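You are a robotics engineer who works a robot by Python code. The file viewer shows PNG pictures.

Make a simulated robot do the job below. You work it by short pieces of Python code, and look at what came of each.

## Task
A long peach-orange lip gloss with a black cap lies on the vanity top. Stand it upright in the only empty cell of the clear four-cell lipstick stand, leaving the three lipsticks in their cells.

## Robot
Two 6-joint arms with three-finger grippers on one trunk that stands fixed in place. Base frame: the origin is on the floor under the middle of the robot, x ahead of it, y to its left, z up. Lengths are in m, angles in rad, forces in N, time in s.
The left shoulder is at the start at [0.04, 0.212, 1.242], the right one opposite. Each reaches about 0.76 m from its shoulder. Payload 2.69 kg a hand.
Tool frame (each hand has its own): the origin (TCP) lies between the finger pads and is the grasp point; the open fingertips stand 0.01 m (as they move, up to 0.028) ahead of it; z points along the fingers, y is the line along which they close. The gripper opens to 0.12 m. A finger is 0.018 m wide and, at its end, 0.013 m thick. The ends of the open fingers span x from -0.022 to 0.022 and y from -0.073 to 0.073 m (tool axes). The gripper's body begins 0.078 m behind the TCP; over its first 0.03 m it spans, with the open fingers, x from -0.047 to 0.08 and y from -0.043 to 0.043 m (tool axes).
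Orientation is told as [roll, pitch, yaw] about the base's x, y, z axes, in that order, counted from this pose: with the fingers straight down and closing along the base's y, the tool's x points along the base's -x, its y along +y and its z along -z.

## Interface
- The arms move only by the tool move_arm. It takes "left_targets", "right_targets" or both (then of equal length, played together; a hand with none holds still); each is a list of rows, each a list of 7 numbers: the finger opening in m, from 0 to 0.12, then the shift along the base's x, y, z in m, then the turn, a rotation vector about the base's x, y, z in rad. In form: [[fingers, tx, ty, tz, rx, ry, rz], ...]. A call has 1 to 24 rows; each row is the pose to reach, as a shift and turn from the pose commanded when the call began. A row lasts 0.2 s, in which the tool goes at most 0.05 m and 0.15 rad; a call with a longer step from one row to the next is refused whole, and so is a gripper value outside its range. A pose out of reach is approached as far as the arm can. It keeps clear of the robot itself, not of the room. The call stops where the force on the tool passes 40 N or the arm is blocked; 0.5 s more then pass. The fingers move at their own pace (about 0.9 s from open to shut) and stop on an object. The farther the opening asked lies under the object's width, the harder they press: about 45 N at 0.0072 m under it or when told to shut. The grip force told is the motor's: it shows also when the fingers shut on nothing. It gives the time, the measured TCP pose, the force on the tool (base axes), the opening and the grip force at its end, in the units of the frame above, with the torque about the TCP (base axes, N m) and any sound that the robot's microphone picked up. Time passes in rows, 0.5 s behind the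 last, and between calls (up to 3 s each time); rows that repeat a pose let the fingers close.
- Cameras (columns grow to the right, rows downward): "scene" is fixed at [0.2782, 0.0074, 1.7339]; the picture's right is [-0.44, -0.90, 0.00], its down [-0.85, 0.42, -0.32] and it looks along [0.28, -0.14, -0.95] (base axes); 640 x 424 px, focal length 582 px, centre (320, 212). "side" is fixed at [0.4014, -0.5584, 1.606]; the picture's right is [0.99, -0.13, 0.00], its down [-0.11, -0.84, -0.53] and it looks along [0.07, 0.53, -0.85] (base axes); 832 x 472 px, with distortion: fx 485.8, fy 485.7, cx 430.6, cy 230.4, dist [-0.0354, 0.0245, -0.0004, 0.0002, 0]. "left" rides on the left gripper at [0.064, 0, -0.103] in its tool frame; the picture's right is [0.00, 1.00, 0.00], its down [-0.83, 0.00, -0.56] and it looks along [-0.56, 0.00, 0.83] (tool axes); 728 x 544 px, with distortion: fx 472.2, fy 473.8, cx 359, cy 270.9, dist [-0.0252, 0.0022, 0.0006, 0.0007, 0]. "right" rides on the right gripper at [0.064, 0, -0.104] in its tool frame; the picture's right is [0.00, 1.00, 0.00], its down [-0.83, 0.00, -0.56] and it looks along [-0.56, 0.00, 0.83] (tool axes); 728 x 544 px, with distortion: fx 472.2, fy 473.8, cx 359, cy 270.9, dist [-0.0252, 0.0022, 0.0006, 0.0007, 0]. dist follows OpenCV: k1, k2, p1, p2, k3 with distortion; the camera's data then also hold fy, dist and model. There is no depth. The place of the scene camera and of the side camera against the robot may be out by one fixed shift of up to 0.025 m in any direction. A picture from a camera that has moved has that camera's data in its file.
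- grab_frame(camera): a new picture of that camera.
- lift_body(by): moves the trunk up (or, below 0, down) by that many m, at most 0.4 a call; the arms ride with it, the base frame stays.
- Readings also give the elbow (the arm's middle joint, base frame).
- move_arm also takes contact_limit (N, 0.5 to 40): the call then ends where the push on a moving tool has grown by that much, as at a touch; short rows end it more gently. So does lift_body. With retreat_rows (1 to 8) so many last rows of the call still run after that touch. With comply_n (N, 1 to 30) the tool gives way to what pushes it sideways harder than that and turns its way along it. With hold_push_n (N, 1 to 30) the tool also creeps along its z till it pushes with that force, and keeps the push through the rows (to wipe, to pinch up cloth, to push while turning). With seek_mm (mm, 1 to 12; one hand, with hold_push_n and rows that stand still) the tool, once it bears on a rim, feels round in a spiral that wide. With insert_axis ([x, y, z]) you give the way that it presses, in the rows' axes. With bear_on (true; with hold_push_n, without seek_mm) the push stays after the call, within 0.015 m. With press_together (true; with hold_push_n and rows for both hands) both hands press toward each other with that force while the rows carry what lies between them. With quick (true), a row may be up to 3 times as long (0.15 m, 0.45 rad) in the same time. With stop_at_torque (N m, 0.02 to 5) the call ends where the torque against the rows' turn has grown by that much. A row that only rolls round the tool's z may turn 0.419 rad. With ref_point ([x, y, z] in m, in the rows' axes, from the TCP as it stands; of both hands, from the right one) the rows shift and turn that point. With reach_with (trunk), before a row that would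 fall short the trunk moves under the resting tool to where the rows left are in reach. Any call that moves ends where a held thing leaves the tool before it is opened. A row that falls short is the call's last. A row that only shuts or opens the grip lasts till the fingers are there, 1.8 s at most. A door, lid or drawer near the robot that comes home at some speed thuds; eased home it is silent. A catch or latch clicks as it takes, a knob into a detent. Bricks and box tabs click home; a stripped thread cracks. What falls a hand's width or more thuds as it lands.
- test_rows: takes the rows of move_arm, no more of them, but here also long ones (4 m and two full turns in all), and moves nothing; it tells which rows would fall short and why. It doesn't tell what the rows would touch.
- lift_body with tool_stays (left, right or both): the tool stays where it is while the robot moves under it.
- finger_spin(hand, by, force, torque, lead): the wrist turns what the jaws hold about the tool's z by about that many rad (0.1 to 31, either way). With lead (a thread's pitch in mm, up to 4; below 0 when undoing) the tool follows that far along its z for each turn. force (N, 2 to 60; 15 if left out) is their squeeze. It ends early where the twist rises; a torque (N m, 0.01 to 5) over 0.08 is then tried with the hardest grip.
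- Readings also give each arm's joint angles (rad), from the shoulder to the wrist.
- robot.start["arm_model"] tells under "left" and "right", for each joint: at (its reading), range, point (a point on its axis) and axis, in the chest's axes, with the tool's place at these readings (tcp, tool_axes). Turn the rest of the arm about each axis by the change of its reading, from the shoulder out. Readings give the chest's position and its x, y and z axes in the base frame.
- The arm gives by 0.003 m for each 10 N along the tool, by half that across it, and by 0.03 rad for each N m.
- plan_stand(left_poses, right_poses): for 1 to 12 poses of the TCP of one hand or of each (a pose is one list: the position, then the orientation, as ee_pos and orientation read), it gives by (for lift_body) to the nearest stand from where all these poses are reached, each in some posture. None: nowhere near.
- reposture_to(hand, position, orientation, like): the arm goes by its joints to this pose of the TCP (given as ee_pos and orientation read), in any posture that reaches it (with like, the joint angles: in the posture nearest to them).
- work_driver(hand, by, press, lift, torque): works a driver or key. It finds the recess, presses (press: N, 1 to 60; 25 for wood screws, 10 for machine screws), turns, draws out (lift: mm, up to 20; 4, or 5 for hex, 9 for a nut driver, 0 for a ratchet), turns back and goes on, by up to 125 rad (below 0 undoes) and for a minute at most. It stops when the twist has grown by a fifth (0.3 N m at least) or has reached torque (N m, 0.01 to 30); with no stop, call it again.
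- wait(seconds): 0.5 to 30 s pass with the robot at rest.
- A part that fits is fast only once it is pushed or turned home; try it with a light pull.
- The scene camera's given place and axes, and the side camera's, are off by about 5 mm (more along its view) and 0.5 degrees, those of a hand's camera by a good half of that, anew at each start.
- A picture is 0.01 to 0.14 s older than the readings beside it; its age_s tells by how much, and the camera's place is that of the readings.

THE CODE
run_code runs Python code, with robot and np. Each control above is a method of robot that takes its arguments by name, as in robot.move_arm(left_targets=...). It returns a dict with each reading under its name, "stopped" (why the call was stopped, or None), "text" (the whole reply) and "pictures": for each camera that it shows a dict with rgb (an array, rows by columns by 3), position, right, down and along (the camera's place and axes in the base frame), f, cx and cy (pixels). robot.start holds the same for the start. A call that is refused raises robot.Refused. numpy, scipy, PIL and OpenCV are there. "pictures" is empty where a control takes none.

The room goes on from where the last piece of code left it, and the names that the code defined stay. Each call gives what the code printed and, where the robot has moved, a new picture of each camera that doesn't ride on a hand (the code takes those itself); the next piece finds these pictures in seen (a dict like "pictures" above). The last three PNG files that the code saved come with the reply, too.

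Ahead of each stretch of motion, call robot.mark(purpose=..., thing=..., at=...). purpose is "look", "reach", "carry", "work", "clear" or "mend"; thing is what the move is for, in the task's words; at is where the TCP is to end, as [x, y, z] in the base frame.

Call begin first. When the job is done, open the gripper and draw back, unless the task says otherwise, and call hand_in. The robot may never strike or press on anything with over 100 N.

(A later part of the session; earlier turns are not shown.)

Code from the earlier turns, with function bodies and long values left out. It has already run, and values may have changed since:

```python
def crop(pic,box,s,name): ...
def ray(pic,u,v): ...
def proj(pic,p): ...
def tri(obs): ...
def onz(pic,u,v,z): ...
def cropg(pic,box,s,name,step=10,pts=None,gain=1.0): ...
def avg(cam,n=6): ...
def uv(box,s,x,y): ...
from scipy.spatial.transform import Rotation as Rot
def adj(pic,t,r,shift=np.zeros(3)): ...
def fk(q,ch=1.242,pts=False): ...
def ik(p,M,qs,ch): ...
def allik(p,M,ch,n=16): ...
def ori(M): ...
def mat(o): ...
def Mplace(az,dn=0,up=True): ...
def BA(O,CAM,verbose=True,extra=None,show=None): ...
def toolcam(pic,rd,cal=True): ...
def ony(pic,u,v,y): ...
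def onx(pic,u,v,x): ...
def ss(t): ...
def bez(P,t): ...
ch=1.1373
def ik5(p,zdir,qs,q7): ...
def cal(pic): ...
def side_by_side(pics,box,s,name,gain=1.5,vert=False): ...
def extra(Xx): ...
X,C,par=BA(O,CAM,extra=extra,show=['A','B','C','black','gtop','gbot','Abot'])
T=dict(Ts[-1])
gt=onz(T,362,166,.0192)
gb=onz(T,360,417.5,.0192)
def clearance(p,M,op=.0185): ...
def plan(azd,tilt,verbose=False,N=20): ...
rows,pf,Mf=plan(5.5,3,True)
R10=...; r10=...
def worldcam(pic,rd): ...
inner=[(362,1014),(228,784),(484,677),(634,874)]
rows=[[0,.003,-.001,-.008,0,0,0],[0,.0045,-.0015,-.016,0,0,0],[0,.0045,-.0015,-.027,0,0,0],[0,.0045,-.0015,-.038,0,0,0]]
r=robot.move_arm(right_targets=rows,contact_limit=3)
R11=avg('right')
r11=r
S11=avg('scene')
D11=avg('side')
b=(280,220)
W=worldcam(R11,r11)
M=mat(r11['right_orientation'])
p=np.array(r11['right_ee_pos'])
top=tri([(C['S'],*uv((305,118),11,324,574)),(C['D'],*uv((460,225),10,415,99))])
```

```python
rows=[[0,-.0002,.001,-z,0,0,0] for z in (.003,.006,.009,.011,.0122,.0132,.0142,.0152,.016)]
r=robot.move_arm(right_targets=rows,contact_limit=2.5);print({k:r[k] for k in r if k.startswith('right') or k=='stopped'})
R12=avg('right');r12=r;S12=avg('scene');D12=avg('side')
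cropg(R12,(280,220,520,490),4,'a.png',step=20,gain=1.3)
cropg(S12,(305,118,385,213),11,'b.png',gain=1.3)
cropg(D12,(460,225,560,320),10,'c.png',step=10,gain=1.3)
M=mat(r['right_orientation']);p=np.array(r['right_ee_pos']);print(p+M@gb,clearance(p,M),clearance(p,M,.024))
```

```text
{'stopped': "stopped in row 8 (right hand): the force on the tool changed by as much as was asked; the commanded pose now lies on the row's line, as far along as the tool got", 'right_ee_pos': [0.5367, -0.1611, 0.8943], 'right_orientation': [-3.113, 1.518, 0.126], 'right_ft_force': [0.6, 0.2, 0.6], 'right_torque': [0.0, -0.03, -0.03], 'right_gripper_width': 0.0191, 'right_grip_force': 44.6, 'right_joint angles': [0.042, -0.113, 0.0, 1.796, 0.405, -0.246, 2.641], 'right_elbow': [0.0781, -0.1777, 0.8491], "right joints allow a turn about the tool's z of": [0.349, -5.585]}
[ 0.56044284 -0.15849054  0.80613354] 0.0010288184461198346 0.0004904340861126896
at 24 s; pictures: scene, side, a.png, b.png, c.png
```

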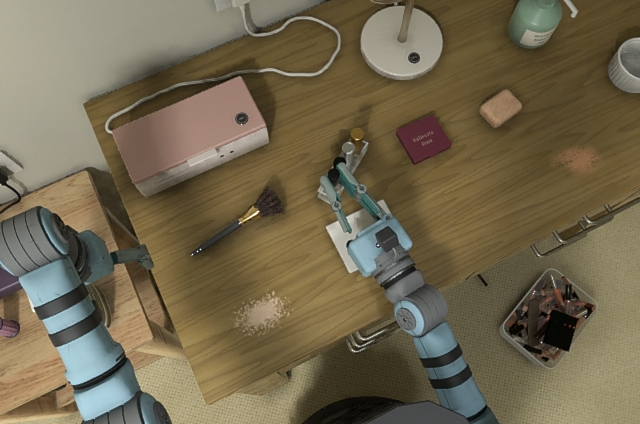

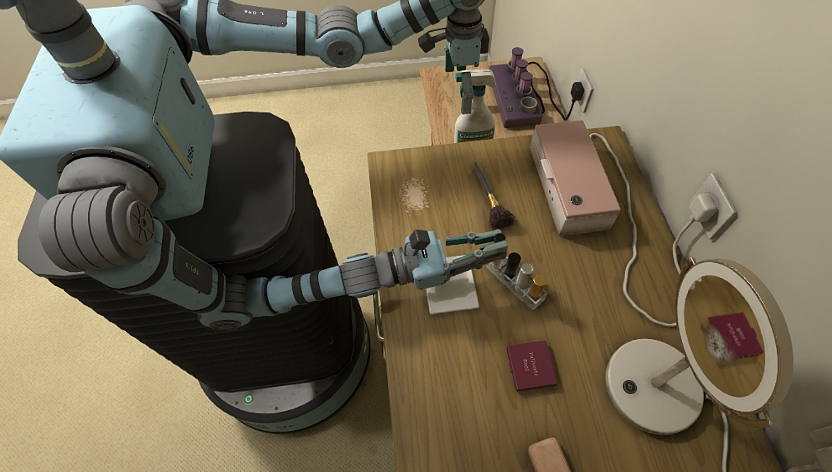

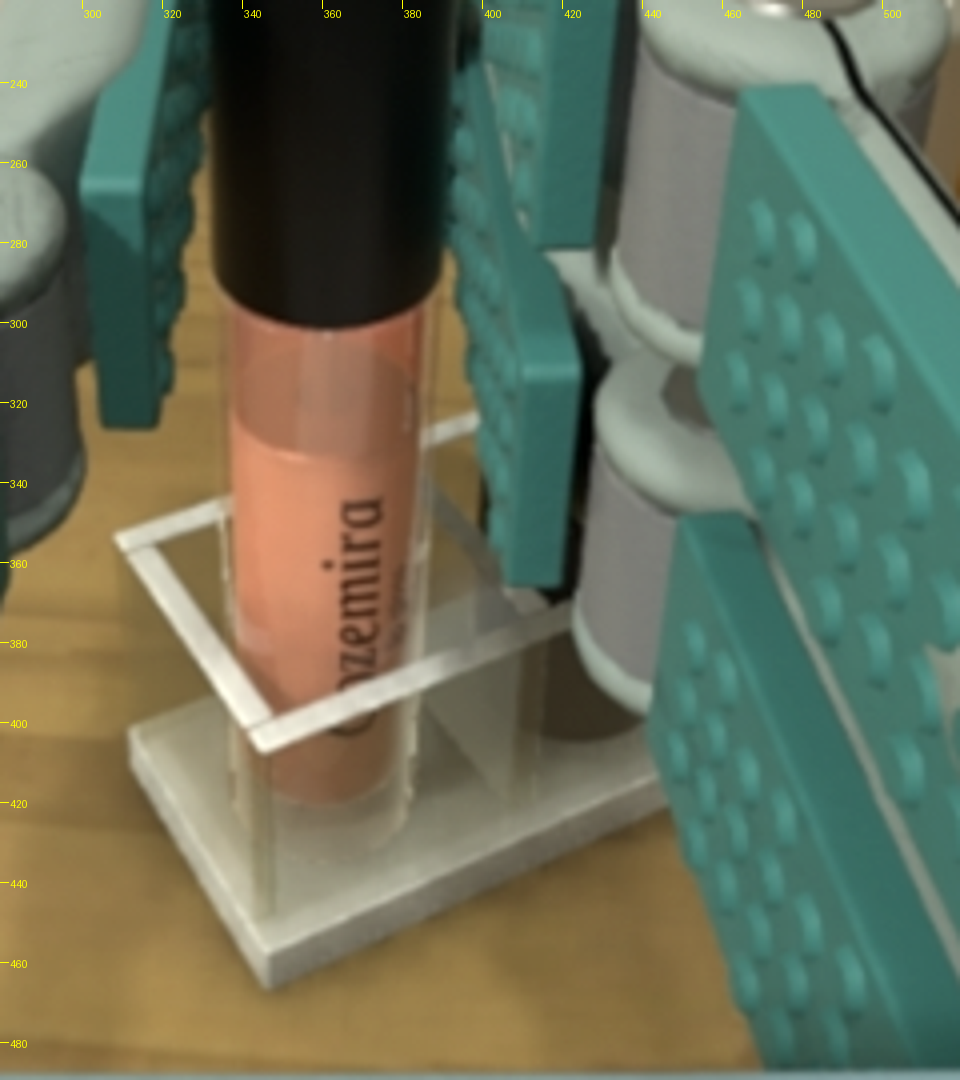

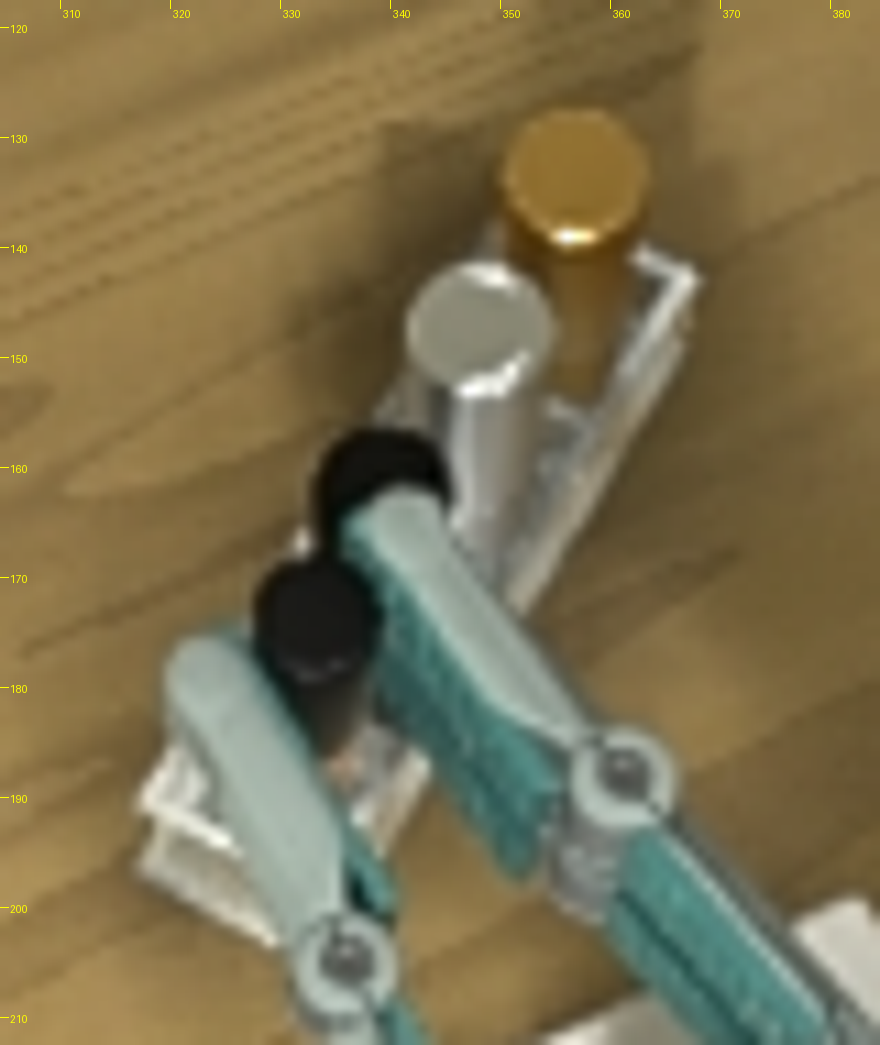

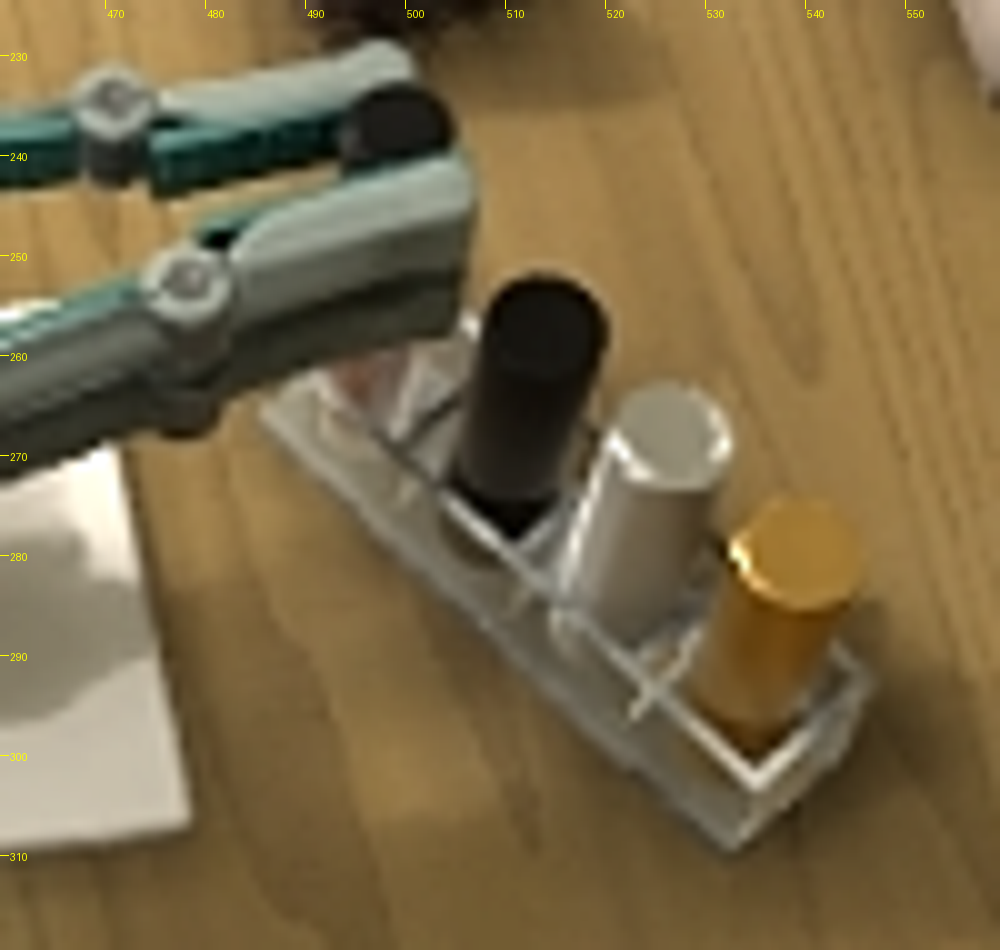

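```python
pc=np.array(r12['right_ee_pos']);Mc=Mf.copy();zt=Mf[:,2]
way=[(.026,-.005*zt+[0,0,.001],0),(.032,-.014*zt+[0,0,.006],0),(.045,-.024*zt+[0,-.002,.02],.02),(.06,-.032*zt+[0,-.008,.043],.08),(.07,-.038*zt+[0,-.017,.068],.16),(.07,-.042*zt+[0,-.025,.09],.23),(.07,-.044*zt+[0,-.03,.102],.27)]
rows=np.array([[o,*d,*(-a*Mf[:,1])] for o,d,a in way]).tolist()
q=np.array(r12['right_joint angles'])
for w in rows:
    M=Rot.from_rotvec(w[4:]).as_matrix()@Mc;q,e=ik(pc+w[1:4],M,q,ch);print(q.round(2),round(e,4),(pc+w[1:4]+M@[-.022,0,.028]).round(3))
t=robot.test_rows(right_targets=rows)['text'];print(t)
if t.startswith('every row'):
    robot.mark(purpose='clear',thing='peach-orange lip gloss',at=(pc+rows[-1][1:4]).tolist())
    r=robot.move_arm(right_targets=[[.026,0,0,0,0,0,0]]+rows);print(r['text'])
    R13=avg('right');r13=r;S13=avg('scene');D13=avg('side')
    cropg(R13,(130,120,600,500),3,'a.png',step=20,gain=1.2)
    cropg(S13,(305,118,385,213),11,'b.png',gain=1.3)
    cropg(D13,(460,225,560,320),10,'c.png',step=10,gain=1.3)
```

```text
[ 0.02 -0.11  0.    1.82  0.41 -0.25  2.63] 0.0 [ 0.561 -0.159  0.875]
[-0.01 -0.12  0.    1.87  0.39 -0.27  2.65] 0.0 [ 0.552 -0.16   0.879]
[-0.03 -0.12  0.    1.97  0.29 -0.36  2.76] 0.0 [ 0.541 -0.163  0.892]
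[-0.01 -0.1   0.    2.11  0.17 -0.57  2.89] 0.0 [ 0.532 -0.17   0.913]
[ 0.05 -0.06  0.    2.24  0.12 -0.84  3.  ] 0.0 [ 0.524 -0.179  0.935]
[ 0.13 -0.07  0.    2.33  0.06 -1.08  3.  ] 0.008 [ 0.519 -0.188  0.956]
[ 0.19 -0.08  0.    2.37  0.03 -1.21  3.  ] 0.0121 [ 0.515 -0.193  0.966]
right hand would fall short: row 6, 7 (row 6: joint 6 at its end (1 is at the shoulder); short by 0.018 m and 0.052 rad; the last pose is in reach with the trunk moved by 0.15 m; with reach_with the robot looks for a place from which the rows are in reach)
at 24 s; pictures: scene, side
```

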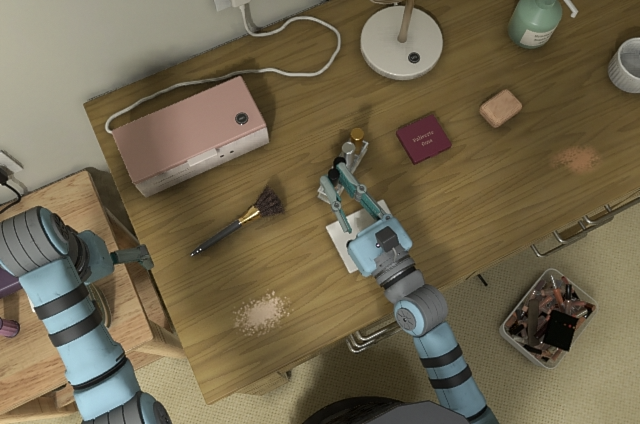

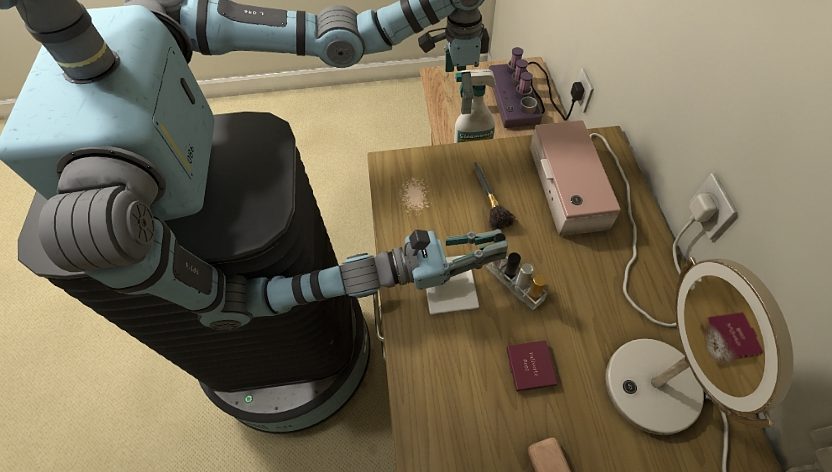

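```python
way=[(.026,-.005*zt+[0,0,.001],0,0),(.030,-.014*zt+[0,0,.006],0,0),(.045,-.024*zt+[0,-.002,.02],.01,0),(.065,-.032*zt+[0,-.008,.043],.05,.03),(.085,-.038*zt+[0,-.017,.068],.10,.08),(.10,-.043*zt+[0,-.025,.092],.15,.13),(.10,-.046*zt+[0,-.03,.106],.18,.16)]
rows=np.array([[o,*d,*Rot.from_matrix(Mc@Rot.from_euler('YZ',[-a,-b_]).as_matrix()@Mc.T).as_rotvec()] for o,d,a,b_ in way]).tolist()
q=np.array(r12['right_joint angles'])
for w in rows:
    M=Rot.from_rotvec(w[4:]).as_matrix()@Mc;q,e=ik(pc+w[1:4],M,q,ch);print(q.round(2),round(e,4),(pc+w[1:4]+M@[-.022,0,.028]).round(3))
t=robot.test_rows(right_targets=rows)['text'];print(t)
if t.startswith('every row'):
    robot.mark(purpose='clear',thing='peach-orange lip gloss',at=(pc+rows[-1][1:4]).tolist())
    r=robot.move_arm(right_targets=[[.026,0,0,0,0,0,0]]+rows);print(r['text'])
    R13=avg('right');r13=r;S13=avg('scene');D13=avg('side')
    cropg(R13,(130,120,600,500),3,'a.png',step=20,gain=1.2)
    cropg(S13,(305,118,385,213),11,'b.png',gain=1.3)
    cropg(D13,(460,225,560,320),10,'c.png',step=10,gain=1.3)
```

```text
[ 0.02 -0.11  0.    1.82  0.41 -0.25  2.63] 0.0 [ 0.561 -0.159  0.875]
[-0.01 -0.12  0.    1.87  0.39 -0.27  2.65] 0.0 [ 0.552 -0.16   0.879]
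[-0.03 -0.11  0.    1.96  0.31 -0.35  2.74] 0.0 [ 0.542 -0.163  0.892]
[-0.02 -0.1   0.    2.09  0.2  -0.52  2.84] 0.0 [ 0.533 -0.17   0.914]
[ 0.02 -0.06  0.    2.21  0.14 -0.72  2.9 ] 0.0 [ 0.526 -0.181  0.937]
[ 0.09 -0.01  0.    2.31  0.12 -0.93  2.92] 0.0 [ 0.52  -0.191  0.96 ]
[ 0.14  0.03  0.    2.36  0.12 -1.06  2.94] 0.0 [ 0.516 -0.197  0.973]
every row is in reach
clock: 26.2
left_ee_pos: [0.5529, 0.2114, 0.9149]
left_orientation: [0.002, -0.001, 0.0]
left_ft_force: [-0.2, -0.8, 0.5]
left_torque: [0.0, 0.01, 0.03]
left_gripper_width: 0.1198
left_grip_force: 0.1
left_joint angles: [1.211, 0.0, 0.0, 0.796, 0.0, -2.009, 0.0]
left_elbow: [0.3236, 0.213, 1.0616]
right_ee_pos: [0.4918, -0.1947, 0.9963]
right_orientation: [0.852, 1.367, -2.182]
right_ft_force: [0.7, 0.8, -0.6]
right_torque: [0.0, 0.01, 0.01]
right_gripper_width: 0.0997
right_grip_force: 0.1
right_joint angles: [0.147, 0.024, 0.0, 2.36, 0.113, -1.07, 2.943]
right_elbow: [0.1111, -0.2179, 0.8508]
right joints allow a turn about the tool's z of: [0.0, -5.934]
trunk travel left (down, up): [-0.263, 0.234]
chest position: [0.0008, -0.0011, 1.1373]
chest axes: [[1.0, 0.0, -0.0003], [0.0, 1.0, 0.0], [0.0003, 0.0, 1.0]]
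at 26 s; pictures: scene, side, a.png, b.png, c.png
```

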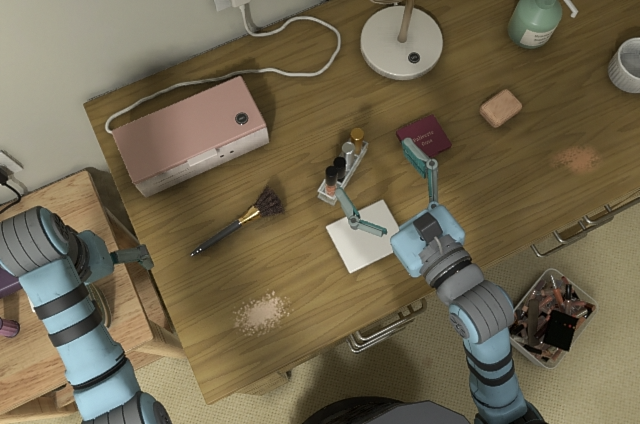

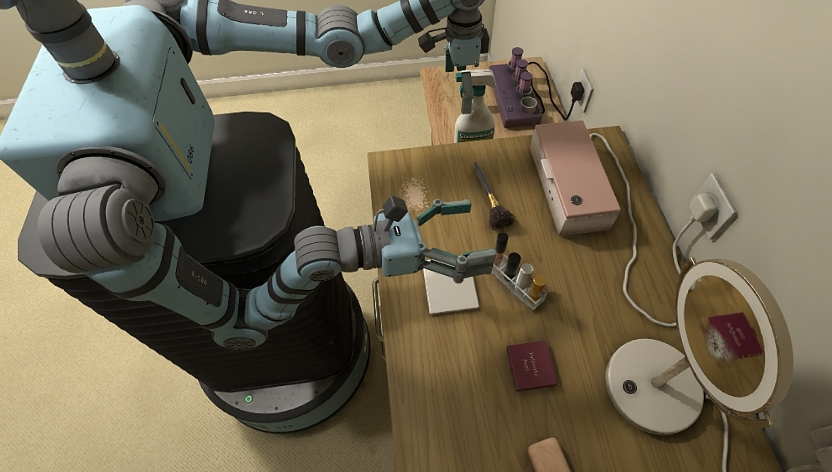

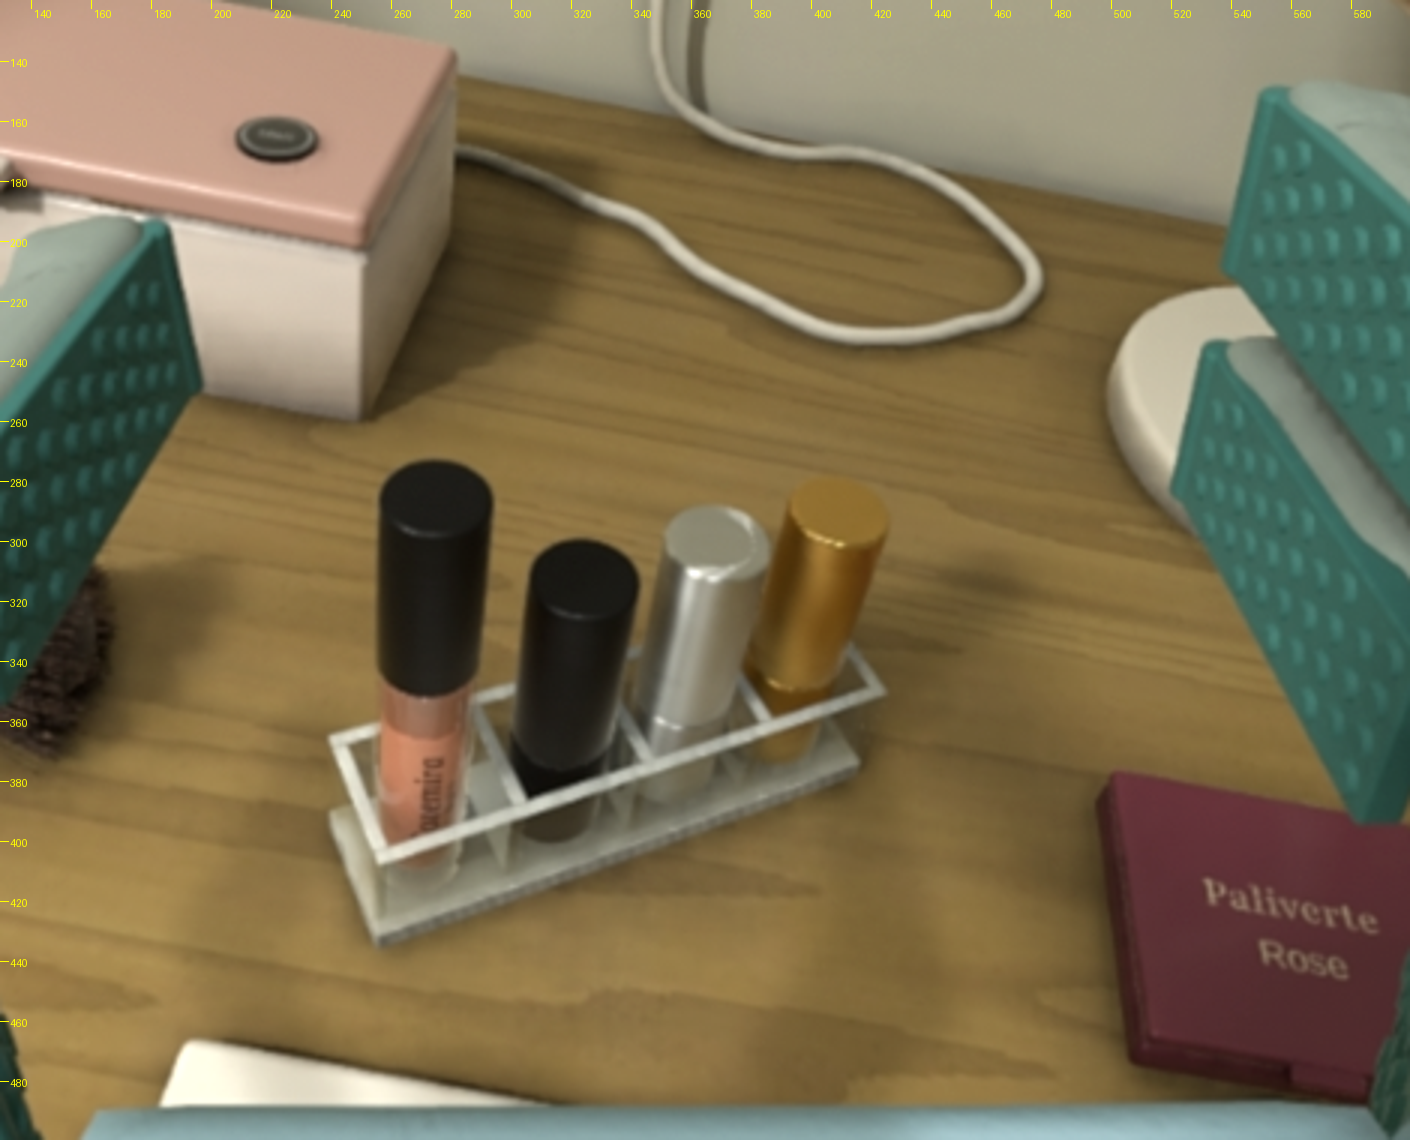

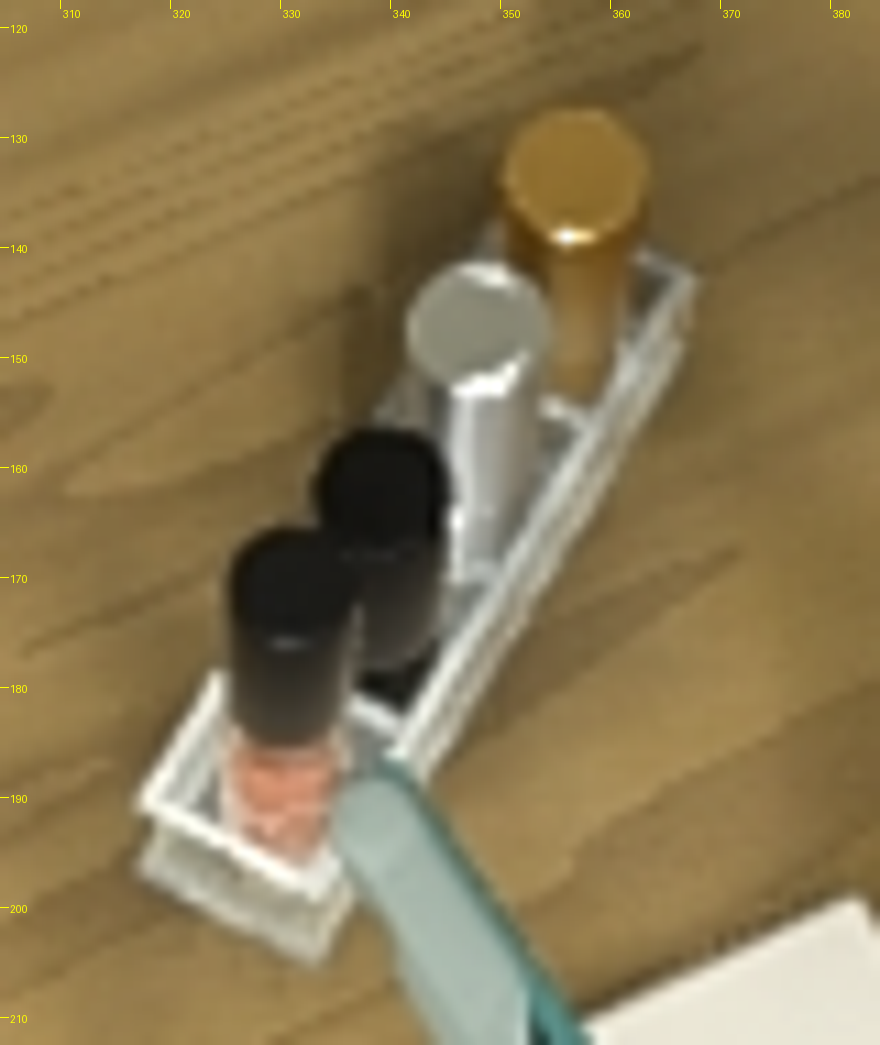

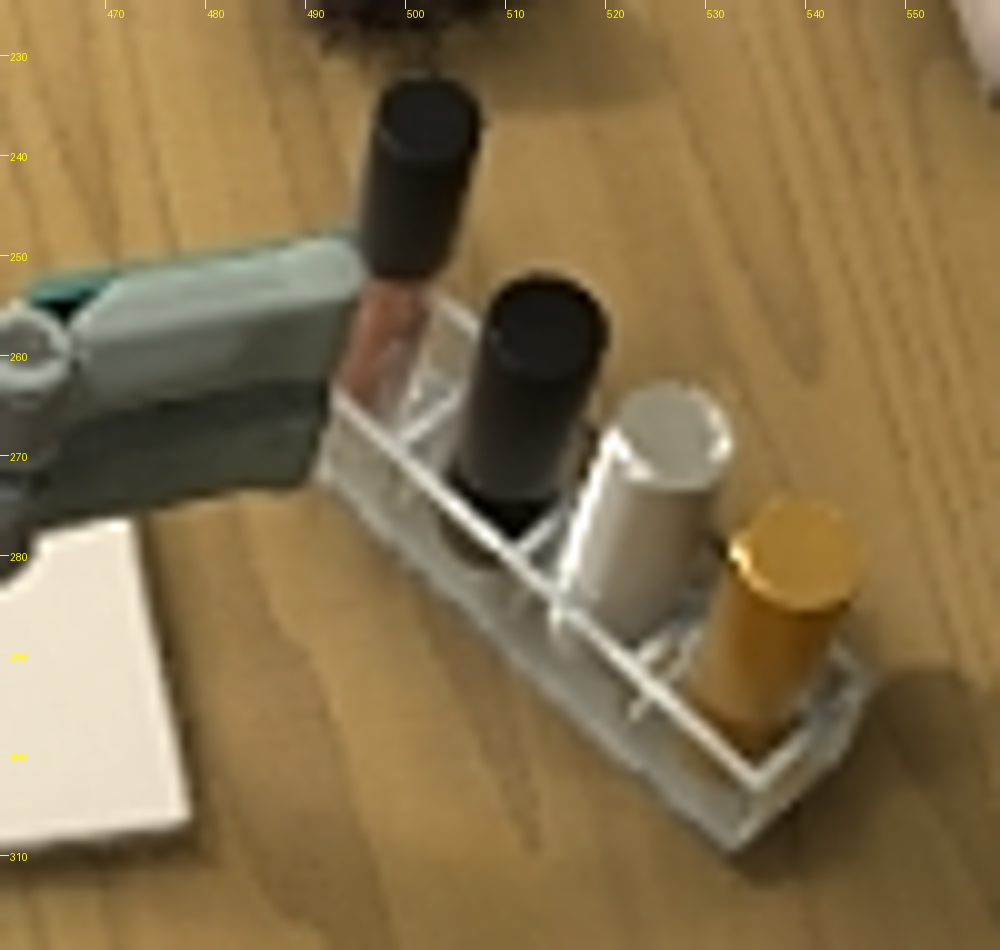

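```python
top,e=tri([(C['S'],*uv((305,118),11,293,587)),(C['D'],*uv((460,225),10,428,120))])
bot=np.array([.5604,-.1585,.805]);v=top-bot
print(top,e,'lean deg',np.degrees(np.arctan2(np.hypot(*v[:2]),v[2])),'hand distance',np.linalg.norm(top-r13['right_ee_pos']))
```

```text
[ 0.55952223 -0.15808119  0.91096892] [0.0001, 0.0001] lean deg 0.5258367720197624 hand distance 0.11492880694462765
at 26 s; pictures: none, as the robot has not moved
```

Request:
hand_in()

```text
Handed in.
```

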